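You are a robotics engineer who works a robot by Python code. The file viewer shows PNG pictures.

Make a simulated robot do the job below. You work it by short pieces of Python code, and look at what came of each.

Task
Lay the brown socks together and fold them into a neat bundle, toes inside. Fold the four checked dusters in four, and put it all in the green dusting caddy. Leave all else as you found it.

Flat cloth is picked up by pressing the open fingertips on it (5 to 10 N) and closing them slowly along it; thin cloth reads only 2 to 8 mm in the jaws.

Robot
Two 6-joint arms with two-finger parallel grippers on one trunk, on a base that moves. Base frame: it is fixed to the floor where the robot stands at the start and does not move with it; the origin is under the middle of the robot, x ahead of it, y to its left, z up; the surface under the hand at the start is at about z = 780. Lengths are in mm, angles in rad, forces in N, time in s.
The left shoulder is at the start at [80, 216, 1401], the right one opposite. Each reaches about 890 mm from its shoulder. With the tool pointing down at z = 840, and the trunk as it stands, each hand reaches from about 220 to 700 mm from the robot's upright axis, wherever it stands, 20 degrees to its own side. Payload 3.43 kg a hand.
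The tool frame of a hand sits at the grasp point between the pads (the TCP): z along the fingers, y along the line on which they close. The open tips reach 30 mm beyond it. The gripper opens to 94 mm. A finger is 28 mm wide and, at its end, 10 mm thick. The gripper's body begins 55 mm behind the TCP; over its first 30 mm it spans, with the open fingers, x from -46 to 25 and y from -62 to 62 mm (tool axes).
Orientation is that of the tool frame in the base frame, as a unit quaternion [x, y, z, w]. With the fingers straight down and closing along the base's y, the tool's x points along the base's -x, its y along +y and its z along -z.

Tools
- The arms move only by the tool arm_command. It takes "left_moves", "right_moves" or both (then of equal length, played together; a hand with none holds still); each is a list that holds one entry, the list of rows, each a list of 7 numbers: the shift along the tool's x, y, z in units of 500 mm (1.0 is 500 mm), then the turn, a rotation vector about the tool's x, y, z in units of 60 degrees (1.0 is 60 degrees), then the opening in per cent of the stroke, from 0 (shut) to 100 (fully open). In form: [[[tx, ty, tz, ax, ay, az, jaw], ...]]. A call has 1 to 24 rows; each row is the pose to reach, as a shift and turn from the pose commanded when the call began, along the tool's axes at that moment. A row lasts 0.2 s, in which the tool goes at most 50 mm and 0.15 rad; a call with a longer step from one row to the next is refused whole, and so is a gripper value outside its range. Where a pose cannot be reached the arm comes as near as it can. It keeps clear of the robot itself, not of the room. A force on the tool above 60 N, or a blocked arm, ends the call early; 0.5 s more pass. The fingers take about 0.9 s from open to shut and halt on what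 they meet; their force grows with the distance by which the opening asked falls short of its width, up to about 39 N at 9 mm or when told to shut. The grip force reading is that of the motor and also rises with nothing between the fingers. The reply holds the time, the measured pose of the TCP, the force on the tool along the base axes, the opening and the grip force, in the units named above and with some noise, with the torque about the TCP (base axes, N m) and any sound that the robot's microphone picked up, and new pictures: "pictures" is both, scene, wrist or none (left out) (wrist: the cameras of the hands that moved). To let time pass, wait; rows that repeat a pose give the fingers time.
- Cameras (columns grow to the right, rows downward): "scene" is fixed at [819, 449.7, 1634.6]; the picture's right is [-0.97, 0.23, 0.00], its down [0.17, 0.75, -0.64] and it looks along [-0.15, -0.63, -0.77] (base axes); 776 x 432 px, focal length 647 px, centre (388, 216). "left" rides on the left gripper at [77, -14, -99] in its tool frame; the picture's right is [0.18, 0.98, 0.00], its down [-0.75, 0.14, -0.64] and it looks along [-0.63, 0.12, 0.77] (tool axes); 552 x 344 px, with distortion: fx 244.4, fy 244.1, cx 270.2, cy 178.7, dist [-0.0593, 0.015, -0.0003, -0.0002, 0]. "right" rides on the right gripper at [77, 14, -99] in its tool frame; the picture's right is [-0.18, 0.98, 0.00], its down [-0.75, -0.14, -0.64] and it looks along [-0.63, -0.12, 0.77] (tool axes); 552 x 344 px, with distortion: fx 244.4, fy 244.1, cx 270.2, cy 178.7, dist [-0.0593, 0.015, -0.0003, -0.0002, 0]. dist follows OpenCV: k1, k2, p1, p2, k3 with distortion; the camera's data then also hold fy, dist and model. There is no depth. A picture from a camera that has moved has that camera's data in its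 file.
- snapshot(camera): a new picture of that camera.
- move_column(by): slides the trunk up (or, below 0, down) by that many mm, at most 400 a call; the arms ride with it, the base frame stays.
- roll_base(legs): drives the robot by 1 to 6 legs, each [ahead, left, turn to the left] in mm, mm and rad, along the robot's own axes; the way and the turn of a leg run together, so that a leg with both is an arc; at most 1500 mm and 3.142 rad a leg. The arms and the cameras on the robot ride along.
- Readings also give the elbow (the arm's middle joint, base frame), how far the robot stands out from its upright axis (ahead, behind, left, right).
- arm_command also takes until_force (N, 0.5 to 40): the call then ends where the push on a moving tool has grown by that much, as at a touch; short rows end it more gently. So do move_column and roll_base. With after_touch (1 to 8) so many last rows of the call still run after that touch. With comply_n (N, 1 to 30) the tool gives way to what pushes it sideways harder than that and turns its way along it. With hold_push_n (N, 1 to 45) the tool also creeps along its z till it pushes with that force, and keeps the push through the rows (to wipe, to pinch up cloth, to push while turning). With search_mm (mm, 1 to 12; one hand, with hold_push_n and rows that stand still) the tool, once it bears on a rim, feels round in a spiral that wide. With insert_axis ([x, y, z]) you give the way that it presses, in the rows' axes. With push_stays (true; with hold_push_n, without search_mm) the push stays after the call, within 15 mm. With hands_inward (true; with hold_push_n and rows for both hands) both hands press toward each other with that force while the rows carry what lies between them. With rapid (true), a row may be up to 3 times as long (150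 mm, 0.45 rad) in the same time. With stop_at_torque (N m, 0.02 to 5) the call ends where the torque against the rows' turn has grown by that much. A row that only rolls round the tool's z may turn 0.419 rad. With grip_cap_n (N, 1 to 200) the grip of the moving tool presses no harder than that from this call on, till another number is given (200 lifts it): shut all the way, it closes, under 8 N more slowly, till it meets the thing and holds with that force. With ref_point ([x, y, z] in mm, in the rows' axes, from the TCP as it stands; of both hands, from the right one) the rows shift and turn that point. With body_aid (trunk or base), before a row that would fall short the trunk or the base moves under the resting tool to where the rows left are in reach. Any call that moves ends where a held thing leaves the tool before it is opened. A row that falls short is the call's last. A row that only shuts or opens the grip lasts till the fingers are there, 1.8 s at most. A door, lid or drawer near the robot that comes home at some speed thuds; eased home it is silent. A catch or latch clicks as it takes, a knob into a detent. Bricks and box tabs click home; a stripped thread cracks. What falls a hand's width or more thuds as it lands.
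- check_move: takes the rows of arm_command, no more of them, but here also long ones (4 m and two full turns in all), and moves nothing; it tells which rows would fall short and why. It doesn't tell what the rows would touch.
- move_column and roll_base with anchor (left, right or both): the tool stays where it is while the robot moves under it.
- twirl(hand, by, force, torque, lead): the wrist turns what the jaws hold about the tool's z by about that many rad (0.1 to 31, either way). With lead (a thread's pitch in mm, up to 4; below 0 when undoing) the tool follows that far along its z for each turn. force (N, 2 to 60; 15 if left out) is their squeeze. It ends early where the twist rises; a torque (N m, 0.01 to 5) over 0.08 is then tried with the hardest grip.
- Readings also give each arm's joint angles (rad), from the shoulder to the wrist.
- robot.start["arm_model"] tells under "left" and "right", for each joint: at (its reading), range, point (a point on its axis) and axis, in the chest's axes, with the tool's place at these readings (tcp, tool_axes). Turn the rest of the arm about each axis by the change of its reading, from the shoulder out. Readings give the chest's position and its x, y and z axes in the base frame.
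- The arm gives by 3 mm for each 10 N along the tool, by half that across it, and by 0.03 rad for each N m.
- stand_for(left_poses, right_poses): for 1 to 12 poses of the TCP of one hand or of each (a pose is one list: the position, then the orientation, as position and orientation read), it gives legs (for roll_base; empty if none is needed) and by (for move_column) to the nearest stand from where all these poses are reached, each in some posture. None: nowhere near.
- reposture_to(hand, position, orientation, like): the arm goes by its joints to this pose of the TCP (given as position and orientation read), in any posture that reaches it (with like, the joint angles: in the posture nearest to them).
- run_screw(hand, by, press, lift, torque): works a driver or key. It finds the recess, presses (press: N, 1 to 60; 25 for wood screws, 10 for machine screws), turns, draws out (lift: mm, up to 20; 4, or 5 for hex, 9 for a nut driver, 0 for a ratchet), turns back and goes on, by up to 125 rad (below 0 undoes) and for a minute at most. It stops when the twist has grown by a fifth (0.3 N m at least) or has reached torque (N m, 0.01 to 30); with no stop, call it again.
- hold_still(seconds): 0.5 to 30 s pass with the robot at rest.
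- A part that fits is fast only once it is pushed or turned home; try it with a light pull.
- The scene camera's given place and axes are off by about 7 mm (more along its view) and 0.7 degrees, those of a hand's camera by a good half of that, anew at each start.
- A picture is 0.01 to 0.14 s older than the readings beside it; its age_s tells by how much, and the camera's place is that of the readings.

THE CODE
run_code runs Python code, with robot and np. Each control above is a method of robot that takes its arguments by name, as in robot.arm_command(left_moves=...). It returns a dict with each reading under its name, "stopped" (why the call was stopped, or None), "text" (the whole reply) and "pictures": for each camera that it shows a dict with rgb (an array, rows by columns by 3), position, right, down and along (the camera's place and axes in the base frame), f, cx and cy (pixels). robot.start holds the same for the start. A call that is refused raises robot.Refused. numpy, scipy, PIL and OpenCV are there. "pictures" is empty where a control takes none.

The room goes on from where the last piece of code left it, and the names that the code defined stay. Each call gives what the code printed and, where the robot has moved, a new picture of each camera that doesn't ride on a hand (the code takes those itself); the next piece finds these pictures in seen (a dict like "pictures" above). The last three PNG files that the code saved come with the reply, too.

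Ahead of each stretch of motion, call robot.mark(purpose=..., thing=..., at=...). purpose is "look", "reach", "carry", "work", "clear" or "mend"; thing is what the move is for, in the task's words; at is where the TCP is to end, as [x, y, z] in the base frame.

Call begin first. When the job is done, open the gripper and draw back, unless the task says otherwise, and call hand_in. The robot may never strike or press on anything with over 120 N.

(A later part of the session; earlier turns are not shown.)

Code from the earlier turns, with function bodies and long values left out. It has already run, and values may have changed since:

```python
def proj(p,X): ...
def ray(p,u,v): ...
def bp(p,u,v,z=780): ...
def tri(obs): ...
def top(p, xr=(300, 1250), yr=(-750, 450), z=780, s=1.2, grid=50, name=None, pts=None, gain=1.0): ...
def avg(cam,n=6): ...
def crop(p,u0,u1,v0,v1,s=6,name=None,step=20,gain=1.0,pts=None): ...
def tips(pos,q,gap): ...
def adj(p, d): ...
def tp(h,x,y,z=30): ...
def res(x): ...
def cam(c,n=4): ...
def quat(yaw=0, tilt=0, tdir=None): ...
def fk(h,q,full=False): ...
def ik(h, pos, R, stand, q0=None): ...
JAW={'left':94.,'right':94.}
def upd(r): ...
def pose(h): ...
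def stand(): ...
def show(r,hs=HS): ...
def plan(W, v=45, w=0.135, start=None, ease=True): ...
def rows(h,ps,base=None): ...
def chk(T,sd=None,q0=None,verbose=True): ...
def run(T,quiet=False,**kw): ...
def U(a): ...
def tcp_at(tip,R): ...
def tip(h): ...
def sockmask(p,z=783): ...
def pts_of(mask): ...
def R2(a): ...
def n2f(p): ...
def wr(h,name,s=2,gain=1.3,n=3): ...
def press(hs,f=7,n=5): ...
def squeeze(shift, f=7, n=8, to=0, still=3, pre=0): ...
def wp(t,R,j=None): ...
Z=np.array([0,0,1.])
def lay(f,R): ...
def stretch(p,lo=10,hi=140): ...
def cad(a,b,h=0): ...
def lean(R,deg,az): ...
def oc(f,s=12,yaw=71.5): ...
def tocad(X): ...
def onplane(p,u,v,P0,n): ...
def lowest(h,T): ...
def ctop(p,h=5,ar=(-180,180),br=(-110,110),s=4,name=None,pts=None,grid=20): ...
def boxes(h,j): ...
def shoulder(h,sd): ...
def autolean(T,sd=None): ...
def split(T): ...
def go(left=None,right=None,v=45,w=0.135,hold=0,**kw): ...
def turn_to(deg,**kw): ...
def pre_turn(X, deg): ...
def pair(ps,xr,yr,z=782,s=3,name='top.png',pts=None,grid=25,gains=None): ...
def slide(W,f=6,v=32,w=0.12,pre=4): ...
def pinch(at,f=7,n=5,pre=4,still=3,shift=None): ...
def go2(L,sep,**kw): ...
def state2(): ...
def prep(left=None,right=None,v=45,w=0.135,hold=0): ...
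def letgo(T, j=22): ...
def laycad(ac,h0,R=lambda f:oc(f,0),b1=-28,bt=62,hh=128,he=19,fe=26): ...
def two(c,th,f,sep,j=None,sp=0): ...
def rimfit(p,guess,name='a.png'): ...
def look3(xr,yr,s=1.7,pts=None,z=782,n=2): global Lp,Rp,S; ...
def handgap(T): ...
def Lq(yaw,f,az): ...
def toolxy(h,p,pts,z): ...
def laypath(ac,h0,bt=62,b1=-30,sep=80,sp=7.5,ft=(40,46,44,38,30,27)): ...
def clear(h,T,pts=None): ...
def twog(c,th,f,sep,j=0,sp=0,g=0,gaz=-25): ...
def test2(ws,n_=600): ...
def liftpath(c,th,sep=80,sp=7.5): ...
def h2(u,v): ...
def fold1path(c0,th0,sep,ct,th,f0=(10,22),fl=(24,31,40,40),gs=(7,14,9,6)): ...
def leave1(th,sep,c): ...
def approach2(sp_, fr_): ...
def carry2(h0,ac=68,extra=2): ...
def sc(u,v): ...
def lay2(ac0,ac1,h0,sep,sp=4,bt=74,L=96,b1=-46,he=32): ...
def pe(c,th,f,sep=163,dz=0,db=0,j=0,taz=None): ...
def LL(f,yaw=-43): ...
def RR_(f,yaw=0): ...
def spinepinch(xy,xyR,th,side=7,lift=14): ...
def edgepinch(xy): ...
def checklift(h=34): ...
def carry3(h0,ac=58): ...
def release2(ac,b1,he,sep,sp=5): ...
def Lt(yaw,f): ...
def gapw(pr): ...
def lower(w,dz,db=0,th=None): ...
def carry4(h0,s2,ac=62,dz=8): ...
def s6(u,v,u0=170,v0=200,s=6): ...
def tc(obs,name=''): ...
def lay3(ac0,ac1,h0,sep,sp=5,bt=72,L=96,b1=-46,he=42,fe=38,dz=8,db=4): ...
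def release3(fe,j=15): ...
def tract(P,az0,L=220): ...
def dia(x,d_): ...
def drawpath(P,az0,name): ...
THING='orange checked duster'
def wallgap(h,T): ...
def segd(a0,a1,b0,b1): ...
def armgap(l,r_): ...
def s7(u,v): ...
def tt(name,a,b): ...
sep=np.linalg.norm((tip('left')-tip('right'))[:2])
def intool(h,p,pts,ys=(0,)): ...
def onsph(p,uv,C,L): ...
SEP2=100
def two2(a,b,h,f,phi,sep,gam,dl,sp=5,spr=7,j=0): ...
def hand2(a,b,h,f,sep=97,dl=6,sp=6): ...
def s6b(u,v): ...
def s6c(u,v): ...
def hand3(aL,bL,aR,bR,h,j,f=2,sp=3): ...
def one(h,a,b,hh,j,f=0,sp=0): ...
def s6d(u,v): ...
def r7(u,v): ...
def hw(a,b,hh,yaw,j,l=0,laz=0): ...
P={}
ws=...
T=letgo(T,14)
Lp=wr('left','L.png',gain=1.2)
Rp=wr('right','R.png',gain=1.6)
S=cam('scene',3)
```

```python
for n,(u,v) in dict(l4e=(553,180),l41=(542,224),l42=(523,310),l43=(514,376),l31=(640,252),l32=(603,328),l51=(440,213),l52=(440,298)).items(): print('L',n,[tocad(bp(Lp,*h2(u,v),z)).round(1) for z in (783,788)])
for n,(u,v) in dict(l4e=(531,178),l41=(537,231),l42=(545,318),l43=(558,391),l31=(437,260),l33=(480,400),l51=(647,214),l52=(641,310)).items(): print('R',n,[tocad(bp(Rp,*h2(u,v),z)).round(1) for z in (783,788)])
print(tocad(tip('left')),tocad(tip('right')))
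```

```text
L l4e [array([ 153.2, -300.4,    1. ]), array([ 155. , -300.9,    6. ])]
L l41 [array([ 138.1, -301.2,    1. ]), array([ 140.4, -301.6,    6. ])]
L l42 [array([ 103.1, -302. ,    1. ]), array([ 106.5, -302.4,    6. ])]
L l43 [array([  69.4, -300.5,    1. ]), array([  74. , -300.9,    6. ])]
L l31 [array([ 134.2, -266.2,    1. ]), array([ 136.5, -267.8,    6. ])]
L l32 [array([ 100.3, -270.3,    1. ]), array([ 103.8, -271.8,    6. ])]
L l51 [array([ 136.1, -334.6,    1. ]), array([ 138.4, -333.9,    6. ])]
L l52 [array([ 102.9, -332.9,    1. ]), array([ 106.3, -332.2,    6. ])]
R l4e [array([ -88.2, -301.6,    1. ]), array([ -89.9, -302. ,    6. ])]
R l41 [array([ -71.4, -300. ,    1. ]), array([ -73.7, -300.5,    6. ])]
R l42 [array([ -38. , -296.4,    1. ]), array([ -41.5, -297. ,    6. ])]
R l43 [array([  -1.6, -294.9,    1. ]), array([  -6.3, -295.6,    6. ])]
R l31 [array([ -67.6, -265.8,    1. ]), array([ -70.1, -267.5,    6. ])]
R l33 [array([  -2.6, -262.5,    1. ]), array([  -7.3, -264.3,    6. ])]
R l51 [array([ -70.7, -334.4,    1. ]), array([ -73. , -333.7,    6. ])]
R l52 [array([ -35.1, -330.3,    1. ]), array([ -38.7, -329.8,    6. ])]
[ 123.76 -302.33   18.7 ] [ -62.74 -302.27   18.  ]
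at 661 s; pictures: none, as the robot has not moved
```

```python
XL=cad(124,-301,0); XR=cad(-61,-299.5,0)
robot.mark(purpose='work',thing=THING,at=[float(XL[0]),float(XL[1]),812.])
A={}
for h,X in (('left',XL),('right',XR)):
    p,R=pose(h); X=np.array([X[0],X[1],815.]); j0=JAW[h]
    ps=[(X+(p[2]-815)*.5*Z,R,j0),(X+2*Z,R,j0)]+[(X,R,j0)]*3+[(X,R,j) for j in np.linspace(j0,14,6)[1:]]+[(X,R,0)]*4
    A[h+'_moves']=[rows(h,ps)]; JAW[h]=0
r=upd(robot.arm_command(**A,hold_push_n=8)); show(r,['left','right'])
Lp=wr('left','L.png',gain=1.2); Rp=wr('right','R.png',gain=1.6)
S=cam('scene',3); crop(S,320,580,170,400,s=4,name='S.png',gain=1.3,step=0)
```

```text
t 670.3 stopped: None chest [  81.7   39.7  -12.1 1285.3]
  left [596.9, 21.7, 811.5] F [0.7, -0.2, 8.1] gap 3.1 gf 38.7 q [-0.286, 0.272, 0.0, 1.634, 0.002, -1.906, -1.4] el [324.0, 170.0, 946.0]
  right [539.4, -152.9, 811.5] F [-0.8, -1.9, 8.1] gap 4.1 gf 5.5 q [-0.298, 0.216, 0.0, 1.712, -0.01, -1.923, -1.161] el [230.0, -178.0, 939.0]
  | left joints allow a turn about the tool's z of: [1.571, -4.363] | right joints allow a turn about the tool's z of: [4.014, -1.745]
at 670 s; pictures: scene, L.png, R.png, S.png
```

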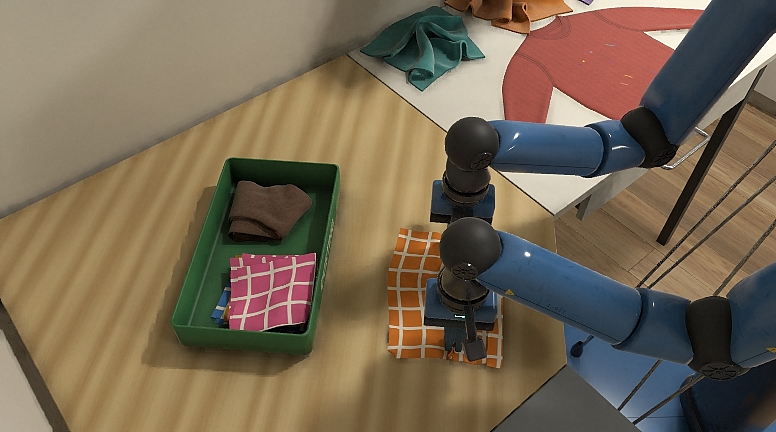

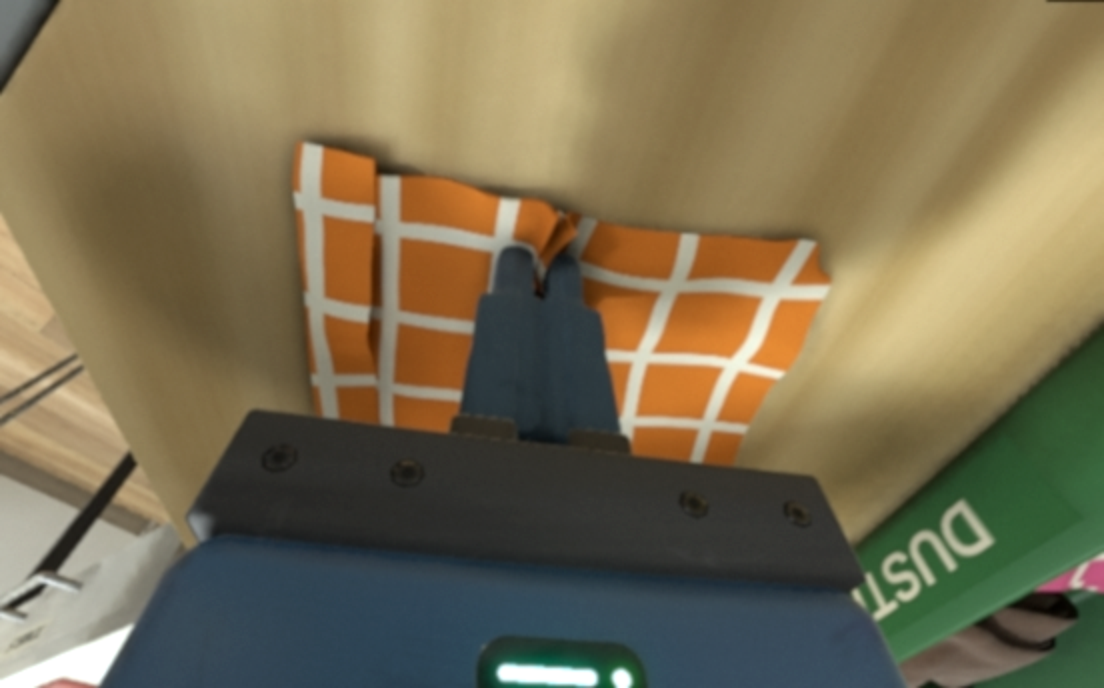

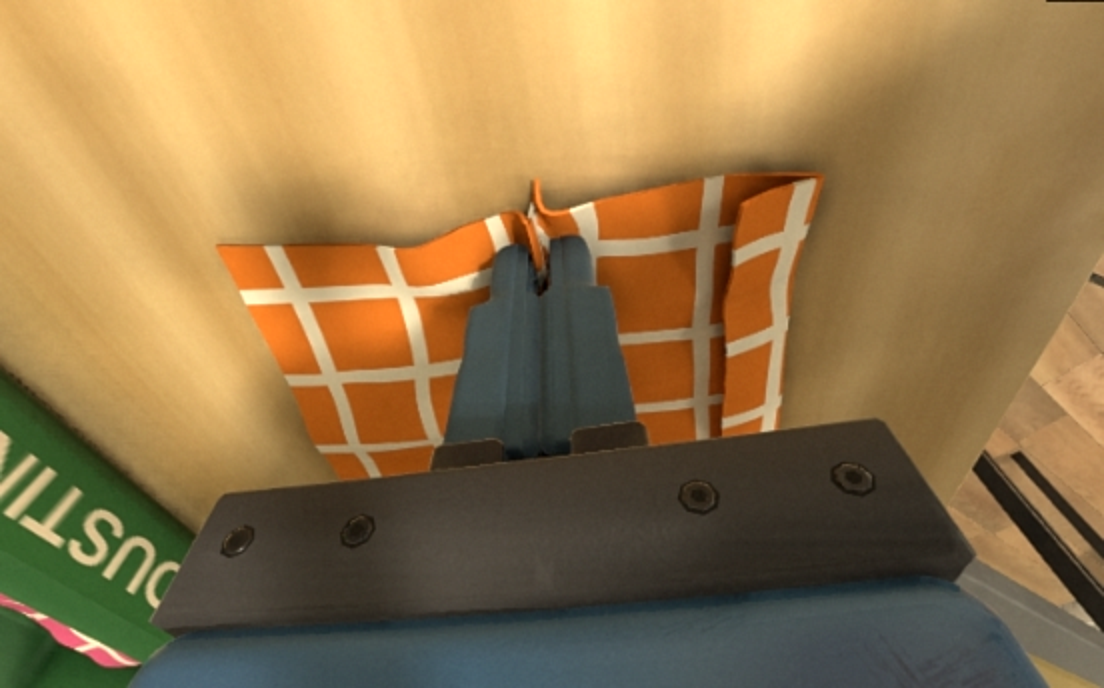

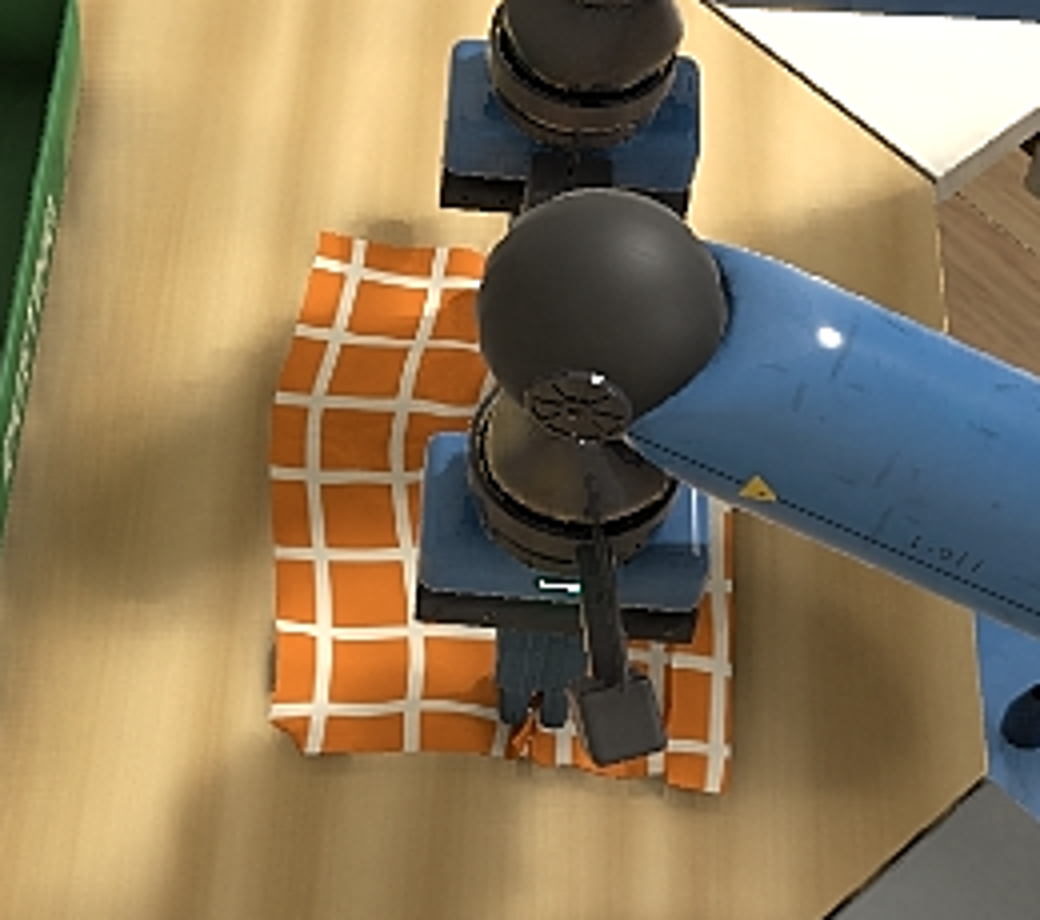

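```python
Lp=cam('left',8); crop(Lp,235,315,90,160,s=12,name='L.png',gain=1.3,step=0)
Rp=cam('right',8); crop(Rp,230,310,80,155,s=12,name='R.png',gain=1.6,step=0)
S=cam('scene',8); crop(S,435,475,335,370,s=20,name='S.png',gain=1.4,step=0)
```

```text
at 670 s; pictures: L.png, R.png, S.png
```

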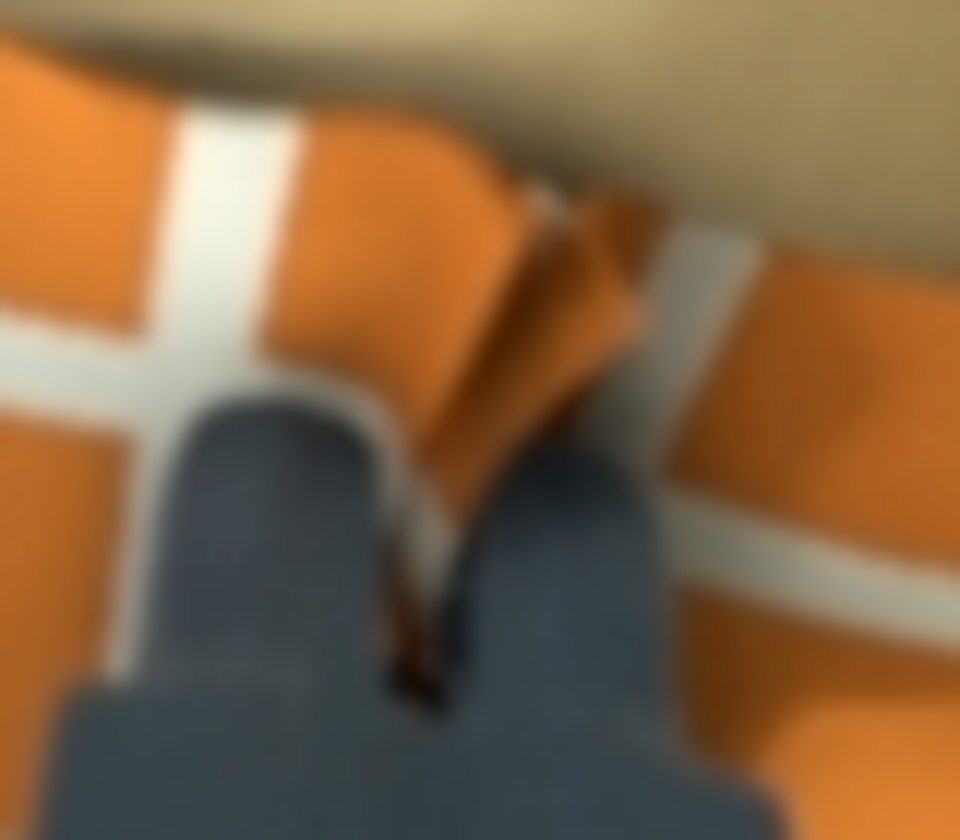

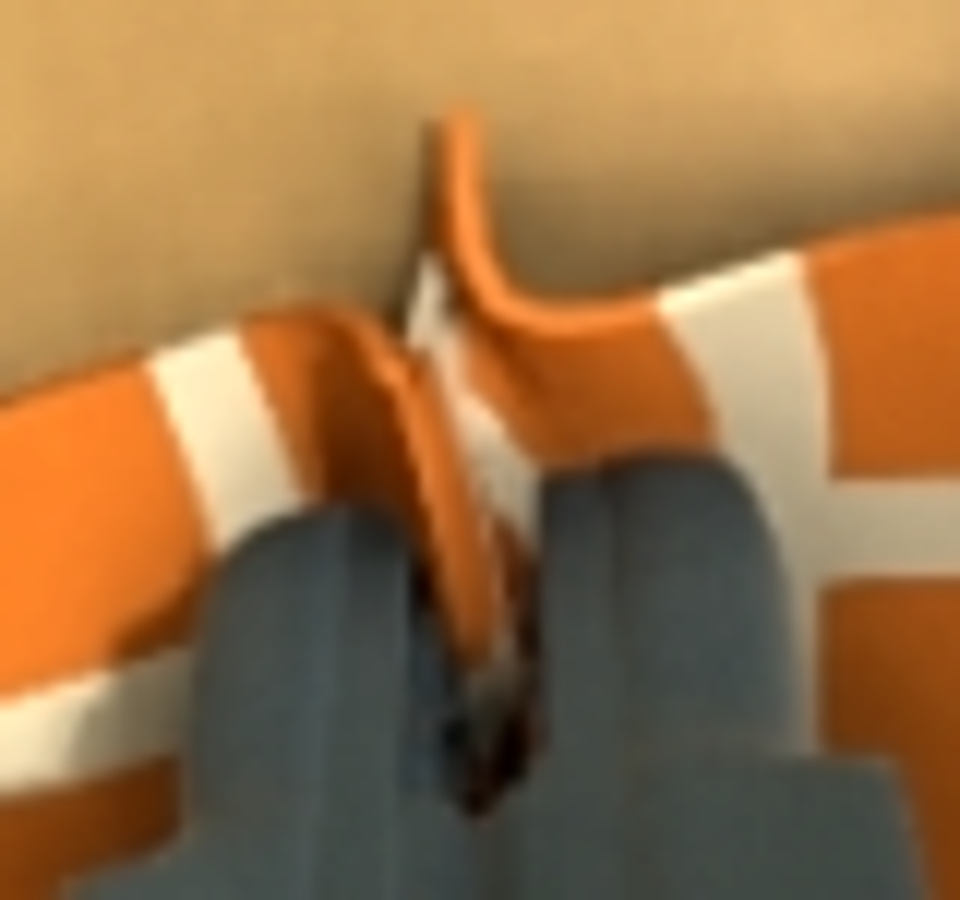

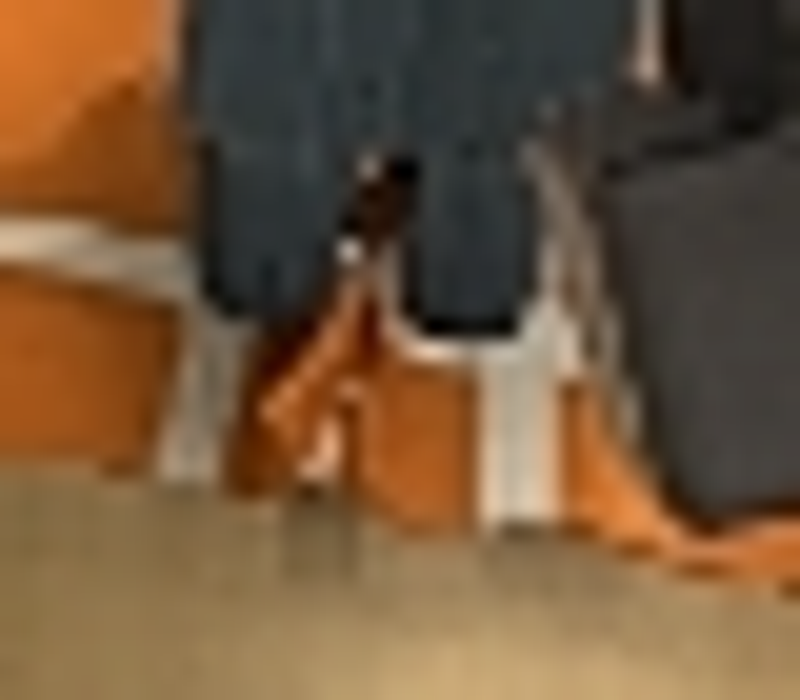

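```python
robot.mark(purpose='mend',thing=THING,at=list(map(float,pose('left')[0])))
A={h+'_moves':[[[0,0,0,0,0,0,j/94*100] for j in (14,24,34,44,52,52)]] for h in ('left','right')}
r=upd(robot.arm_command(**A)); JAW['left']=JAW['right']=52; show(r,['left','right'])
Lp=wr('left','L.png',gain=1.2); Rp=wr('right','R.png',gain=1.6)
S=cam('scene',3); crop(S,320,580,170,400,s=4,name='S.png',gain=1.3,step=0)
```

```text
t 673.0 stopped: None chest [  83.5   39.4  -12.1 1285.2]
  left [598.1, 21.4, 811.8] F [1.2, -0.9, -0.5] gap 52.0 gf 0.0 q [-0.286, 0.274, 0.0, 1.637, 0.0, -1.909, -1.4] el [324.0, 170.0, 946.0]
  right [541.1, -153.1, 812.0] F [0.2, 0.0, -0.1] gap 52.0 gf 0.1 q [-0.298, 0.22, 0.0, 1.712, -0.01, -1.929, -1.161] el [231.0, -178.0, 940.0]
  | left joints allow a turn about the tool's z of: [1.571, -4.363] | right joints allow a turn about the tool's z of: [4.014, -1.745]
at 673 s; pictures: scene, L.png, R.png, S.png
```

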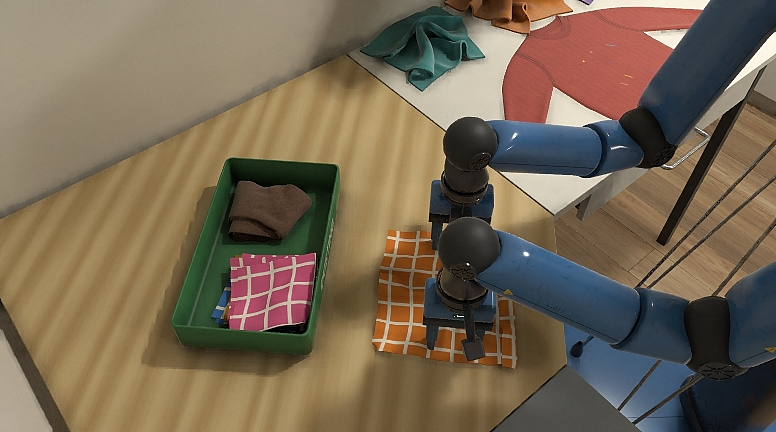

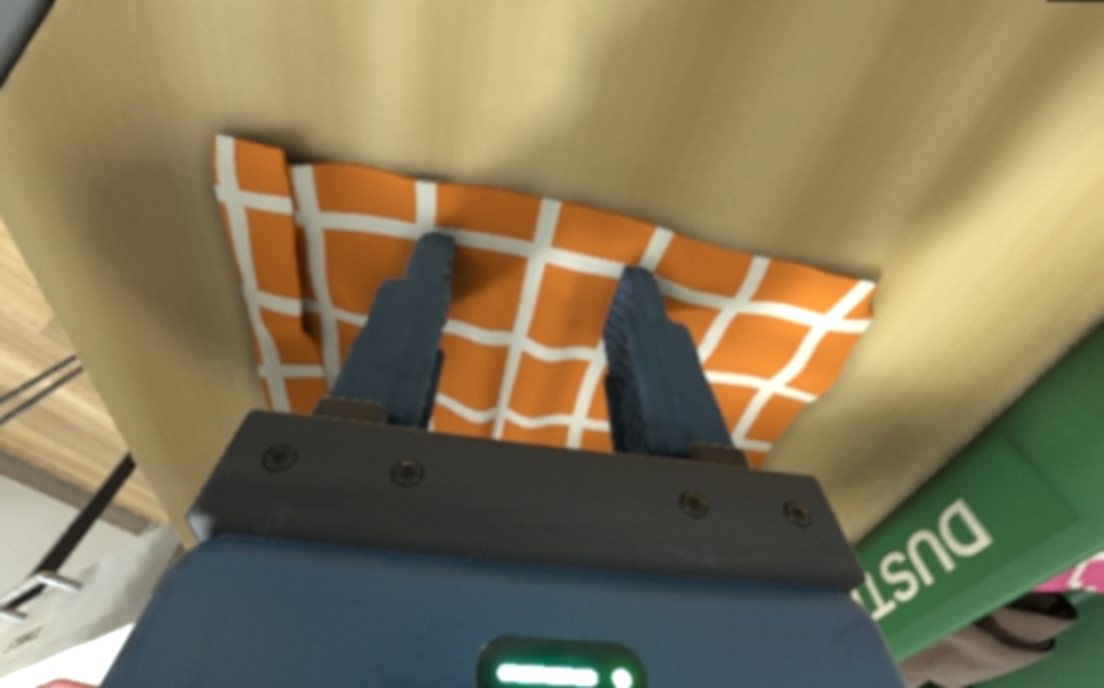

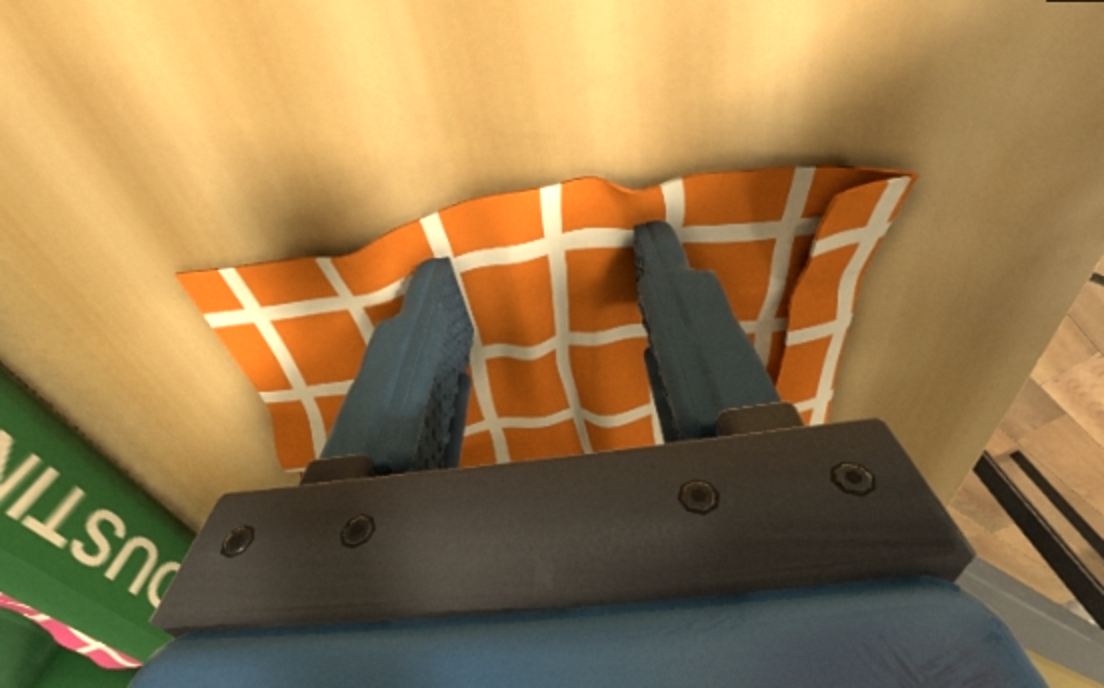

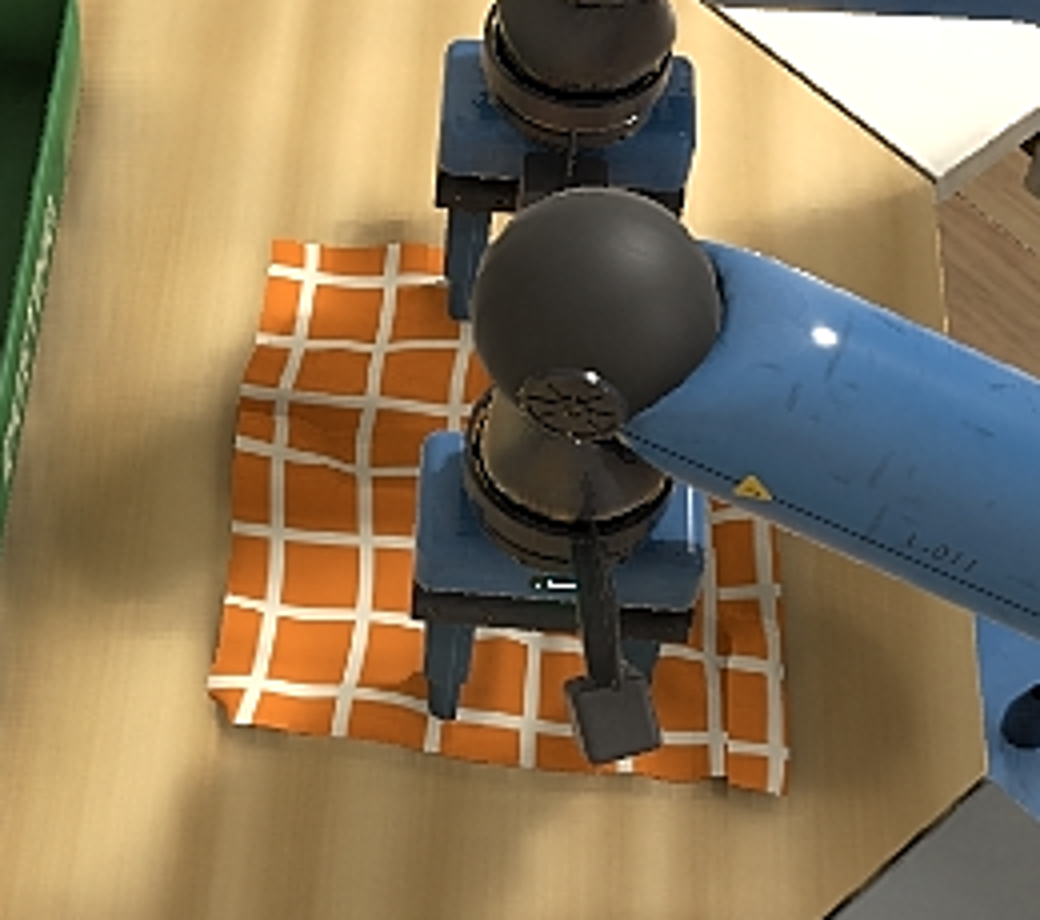

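```python
l4=[tocad(bp(Lp,*h2(u,v),783)) for u,v in [(538,255),(515,343)]]; r4=[tocad(bp(Rp,*h2(u,v),783)) for u,v in [(555,243),(562,340)]]
print(np.round(l4,1),np.round(r4,1))
bL=np.interp(124,[l4[1][0],l4[0][0]],[l4[1][1],l4[0][1]]); bR=np.interp(-61,[r4[0][0],r4[1][0]],[r4[0][1],r4[1][1]]); print(bL,bR)
W={'left':[(cad(124,bL,38),pose('left')[1],52),(cad(124,bL,40),pose('left')[1],33),(cad(124,bL,36),pose('left')[1],33)],
   'right':[(cad(-61,bR,38),pose('right')[1],52),(cad(-61,bR,40),pose('right')[1],33),(cad(-61,bR,36),pose('right')[1],33)]}
robot.mark(purpose='work',thing=THING,at=list(map(float,cad(124,bL,30))))
run(W)
Lp=cam('left',4); crop(Lp,190,360,80,230,s=5,name='L.png',gain=1.2,step=0)
Rp=cam('right',4); crop(Rp,190,360,80,230,s=5,name='R.png',gain=1.5,step=0)
```

```text
[[ 136.2 -299.5    1. ]
 [ 101.4 -301.3    1. ]] [[ -72.9 -302.2    1. ]
 [ -38.8 -298.5    1. ]]
-300.1050915367649 -300.90357366257655
t 674.1 stopped: None chest [  83.5   39.4  -12.1 1285.2]
  left [597.8, 22.5, 814.2] F [0.2, -0.2, 0.1] gap 33.0 gf 0.0 q [-0.284, 0.274, 0.0, 1.644, 0.0, -1.918, -1.401] el [324.0, 170.0, 946.0]
  right [537.1, -153.4, 813.6] F [-0.9, 1.1, 0.9] gap 33.0 gf 0.1 q [-0.295, 0.209, 0.0, 1.731, -0.005, -1.936, -1.161] el [228.0, -179.0, 939.0]
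  | left joints allow a turn about the tool's z of: [1.571, -4.363] | right joints allow a turn about the tool's z of: [4.014, -1.745]
at 674 s; pictures: scene, L.png, R.png
```

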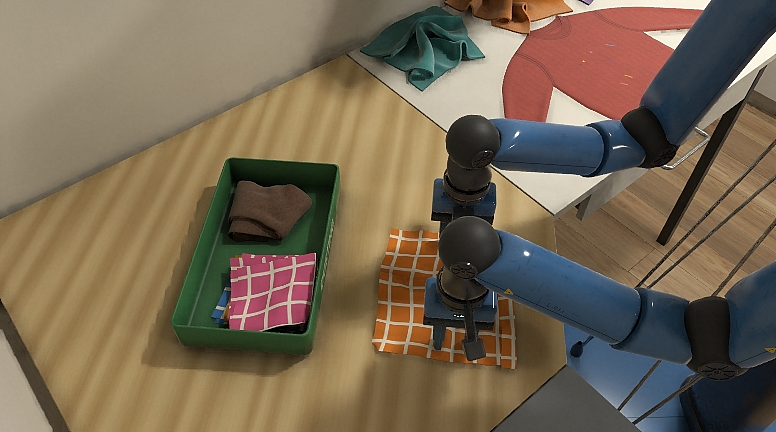

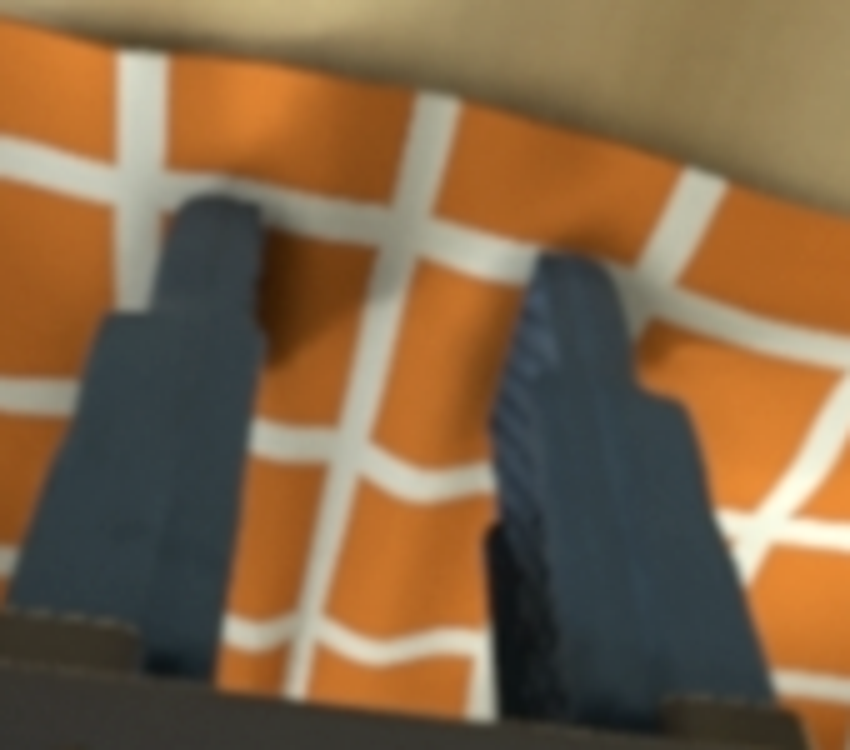

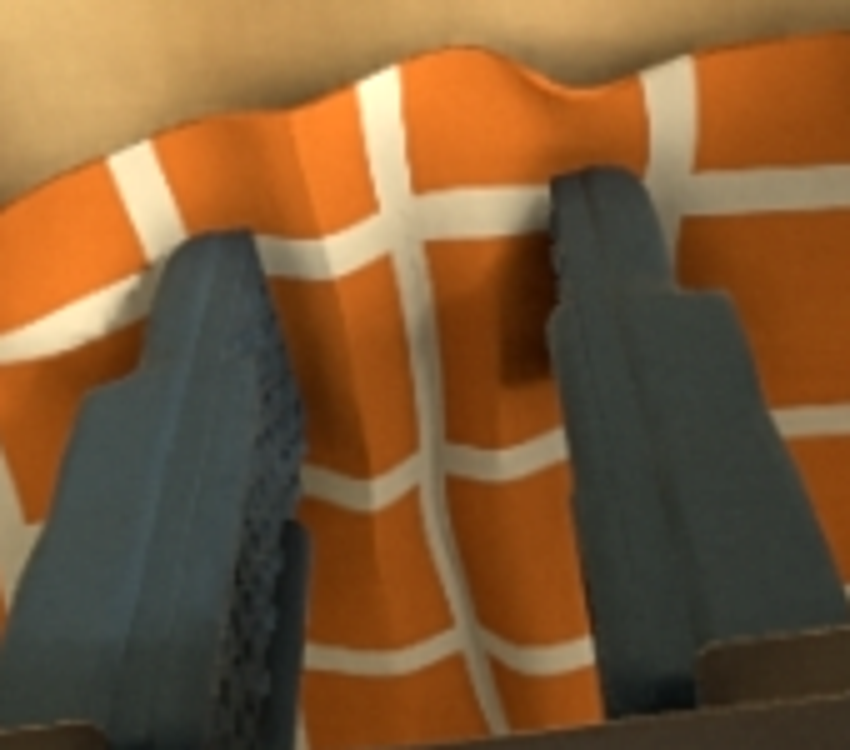

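```python
pinch({h:pose(h)[0]-1*Z for h in ('left','right')},f=8,n=4,pre=4,still=4)
Lp=cam('left',4); crop(Lp,190,360,80,230,s=5,name='L.png',gain=1.2,step=0)
Rp=cam('right',4); crop(Rp,190,360,80,230,s=5,name='R.png',gain=1.5,step=0)
S=cam('scene',3); crop(S,320,580,170,400,s=4,name='S.png',gain=1.3,step=0)
```

```text
t 678.1 stopped: None chest [  82.    40.   -12.1 1285.2]
  left [597.5, 21.8, 811.4] F [2.3, -0.6, 7.7] gap 2.4 gf 29.6 q [-0.286, 0.271, 0.0, 1.637, 0.002, -1.902, -1.4] el [323.0, 171.1, 946.0]
  right [536.6, -153.3, 811.7] F [-2.4, 0.4, 7.9] gap 2.0 gf 27.0 q [-0.293, 0.208, 0.0, 1.724, -0.003, -1.927, -1.162] el [227.0, -179.0, 938.0]
  | left joints allow a turn about the tool's z of: [1.571, -4.363] | right joints allow a turn about the tool's z of: [4.014, -1.745]
at 678 s; pictures: scene, L.png, R.png, S.png
```

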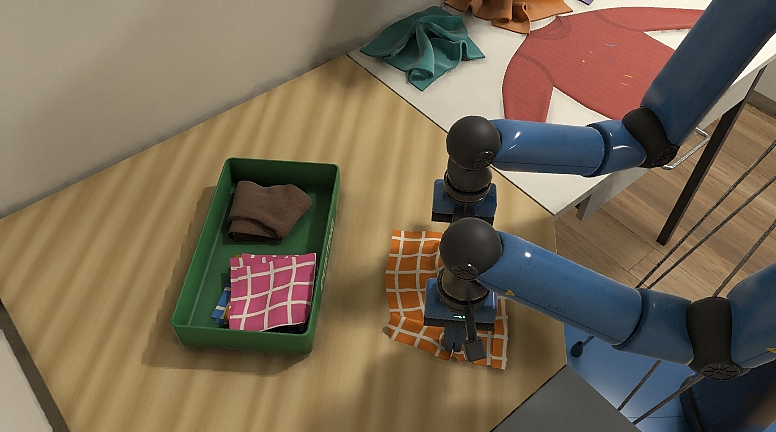

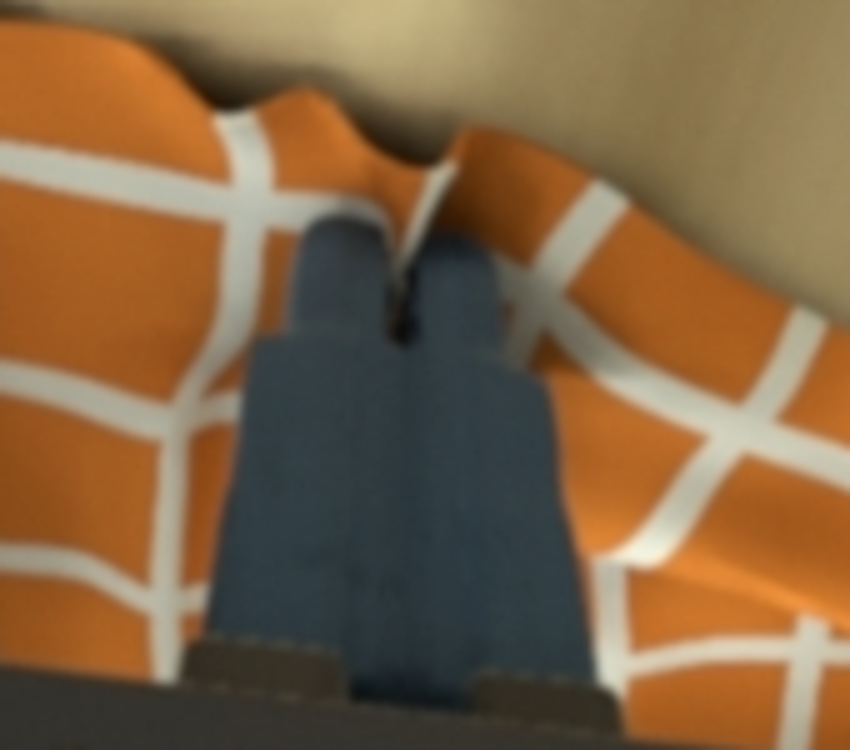

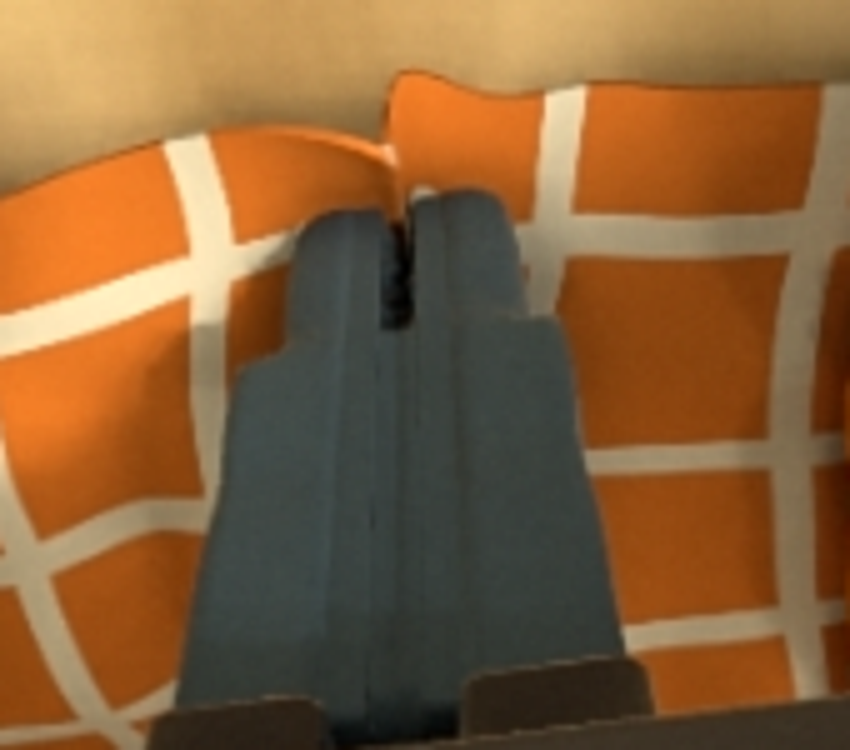

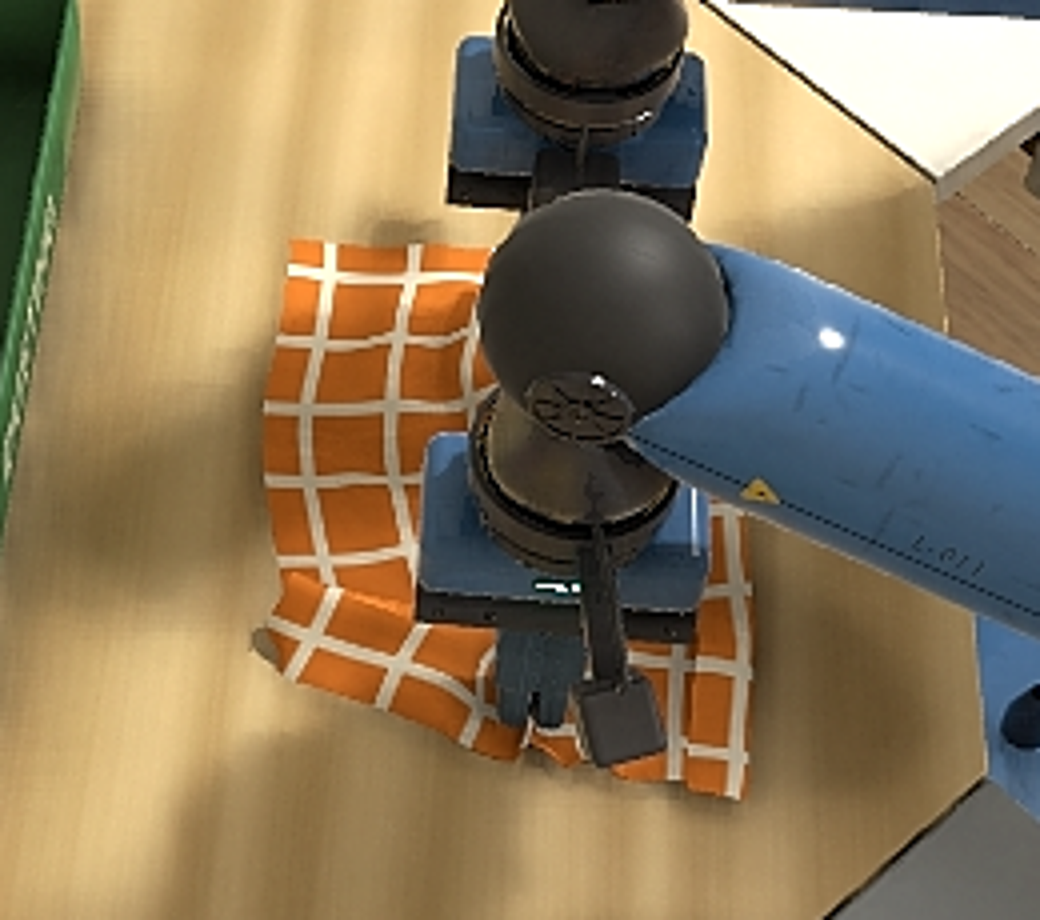

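```python
c,th0,sep=state2(); print(c,th0,sep)
F1=fold1path(c,th0,sep,(640,-185),-48)
robot.mark(purpose='work',thing=THING,at=list(map(float,F1[-1][0][0])))
T=prep(left=[w[0] for w in F1[:3]],right=[w[1] for w in F1[:3]],v=[20,28,28],w=0.115)
print(handgap(T))
run(T)
Lp=wr('left','L.png',gain=1.2); Rp=wr('right','R.png',gain=1.6)
S=cam('scene',3); crop(S,280,540,110,340,s=4,name='S.png',gain=1.3,step=0)
```

```text
[567.2  -65.86 781.55] -19.177775230593937 185.3887789195901
left 13 rows; worst ik 0.0 at 3 last 0.0 min elbow z 931 max dq 0.11 end q [-0.39  0.5   0.    1.6   0.04 -1.55 -1.82]
right 13 rows; worst ik 0.0 at 1 last 0.0 min elbow z 923 max dq 0.1 end q [-0.25  0.17  0.    2.11 -0.36 -1.83 -0.85]
   left rim (82.1, 'fing', 12) low (858.2, 'carr', 0)
   right rim (146.9, 'fing', 12) low (858.4, 'carr', 0)
(84.7, 'wrist', 1)
t 681.1 stopped: None chest [  83.7   39.1  -12.1 1285.2]
  left [699.7, -115.1, 932.5] F [-2.1, -3.7, 0.2] gap 2.4 gf 29.3 q [-0.393, 0.492, 0.0, 1.595, 0.038, -1.55, -1.817] el [375.0, 118.0, 984.0]
  right [562.0, -240.8, 933.8] F [2.7, 2.5, -1.1] gap 2.0 gf 26.9 q [-0.251, 0.161, 0.0, 2.108, -0.361, -1.817, -0.841] el [211.0, -184.0, 933.0]
  | left joints allow a turn about the tool's z of: [1.047, -4.712] | right joints allow a turn about the tool's z of: [3.84, -2.094]
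at 683 s; pictures: scene, L.png, R.png, S.png
```

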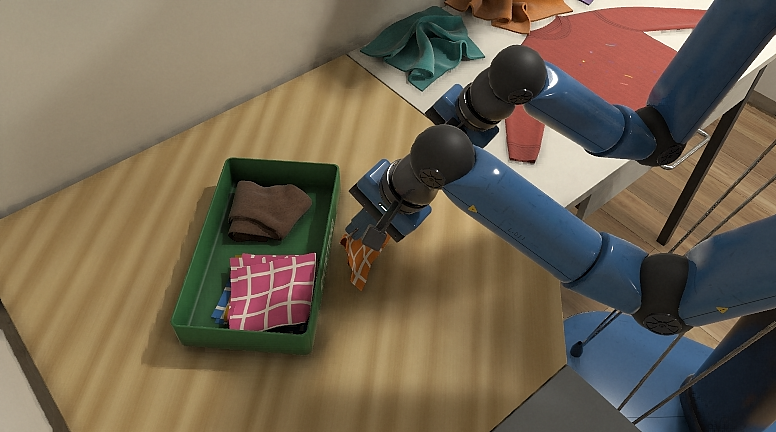

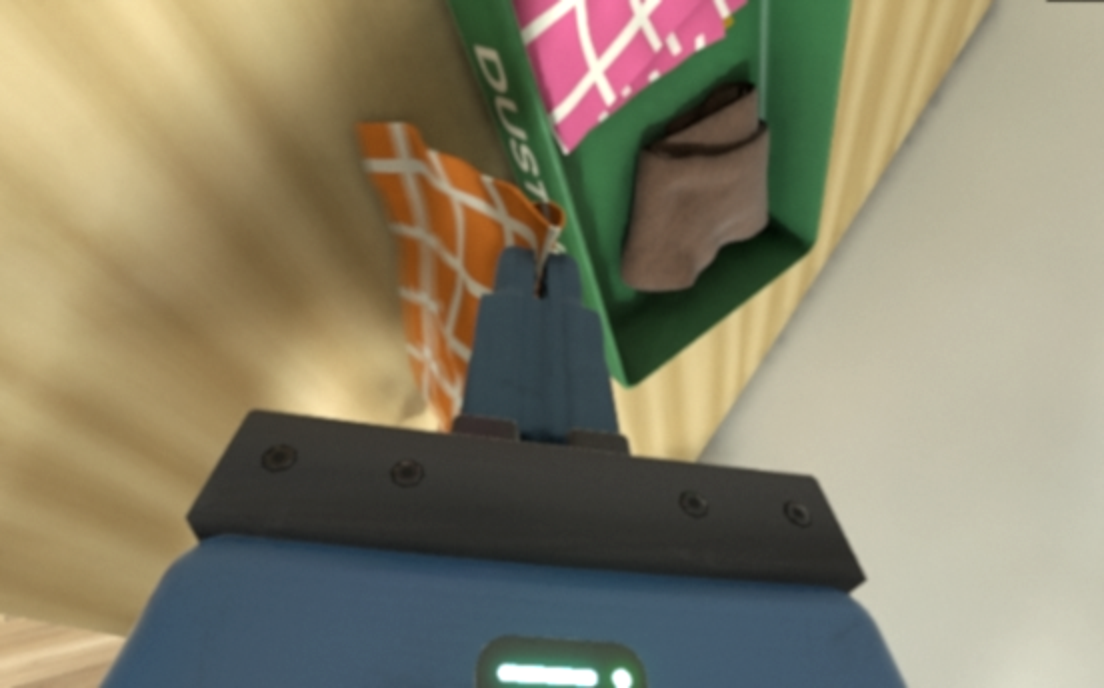

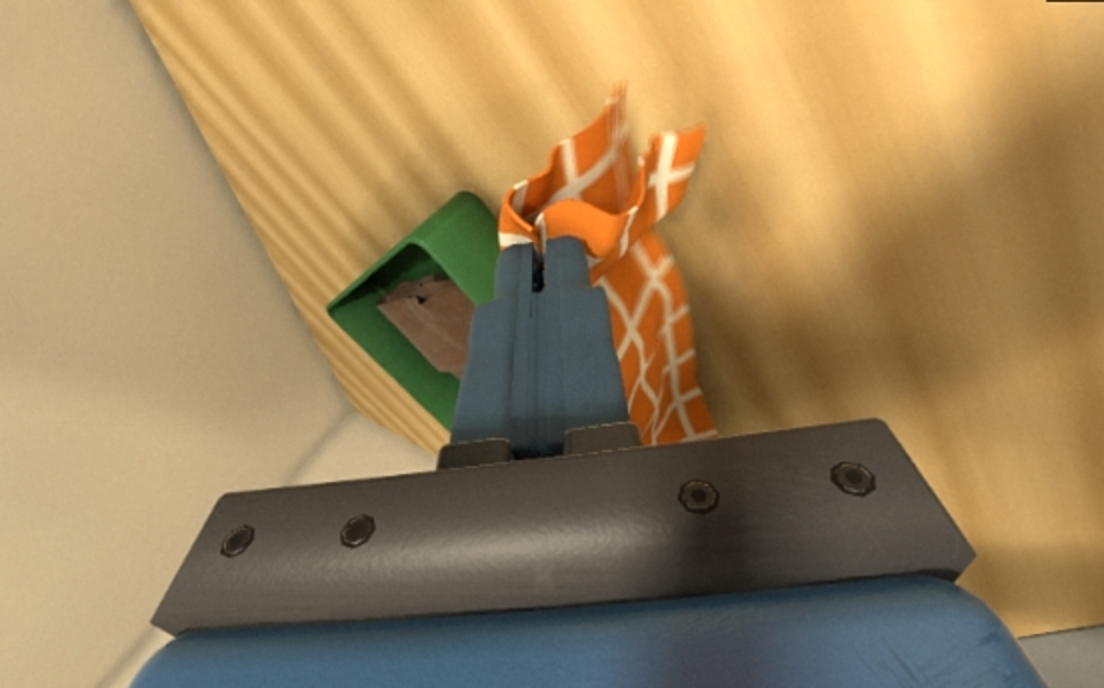

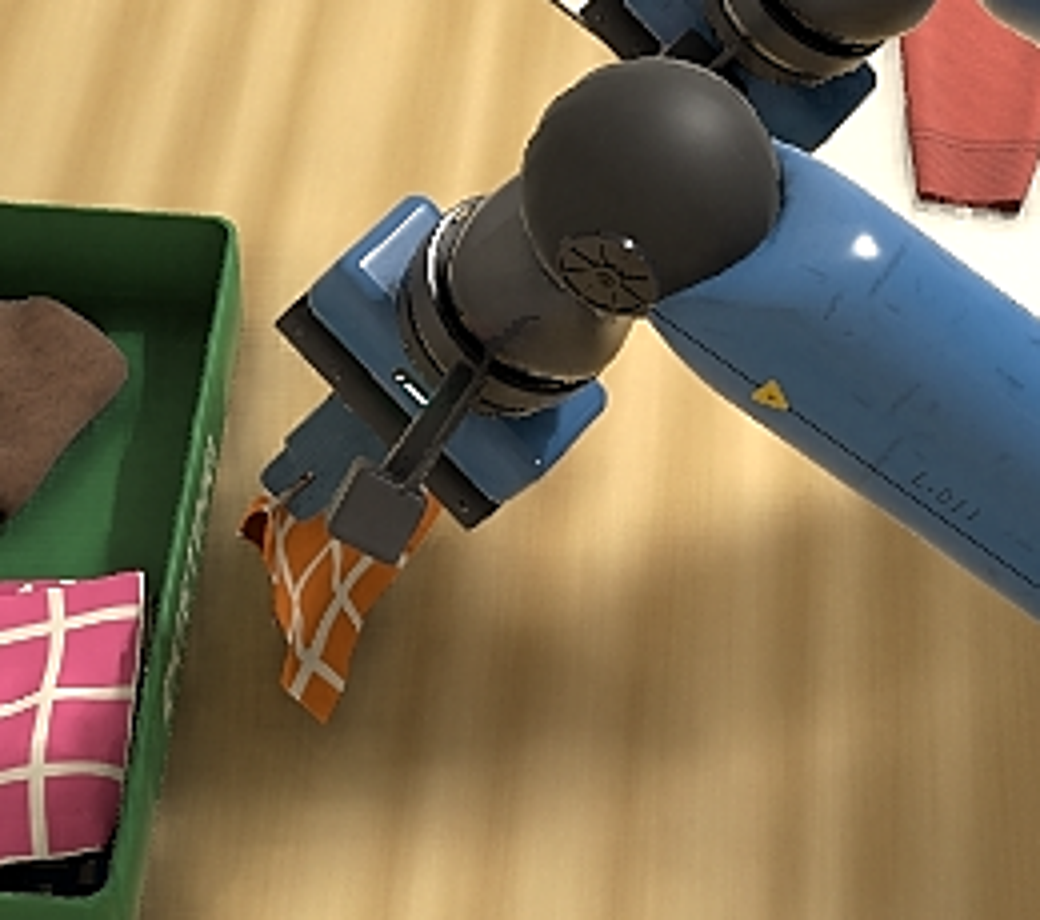

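```python
import time; time.sleep(1.5)
Lp=cam('left',3); crop(Lp,160,310,45,230,s=5,name='L.png',gain=1.3,step=0)
Rp=cam('right',3); crop(Rp,235,385,25,230,s=5,name='R.png',gain=1.5,step=0)
S=cam('scene',3); crop(S,325,415,210,305,s=10,name='S.png',gain=1.4,step=0)
```

```text
at 683 s; pictures: L.png, R.png, S.png
```

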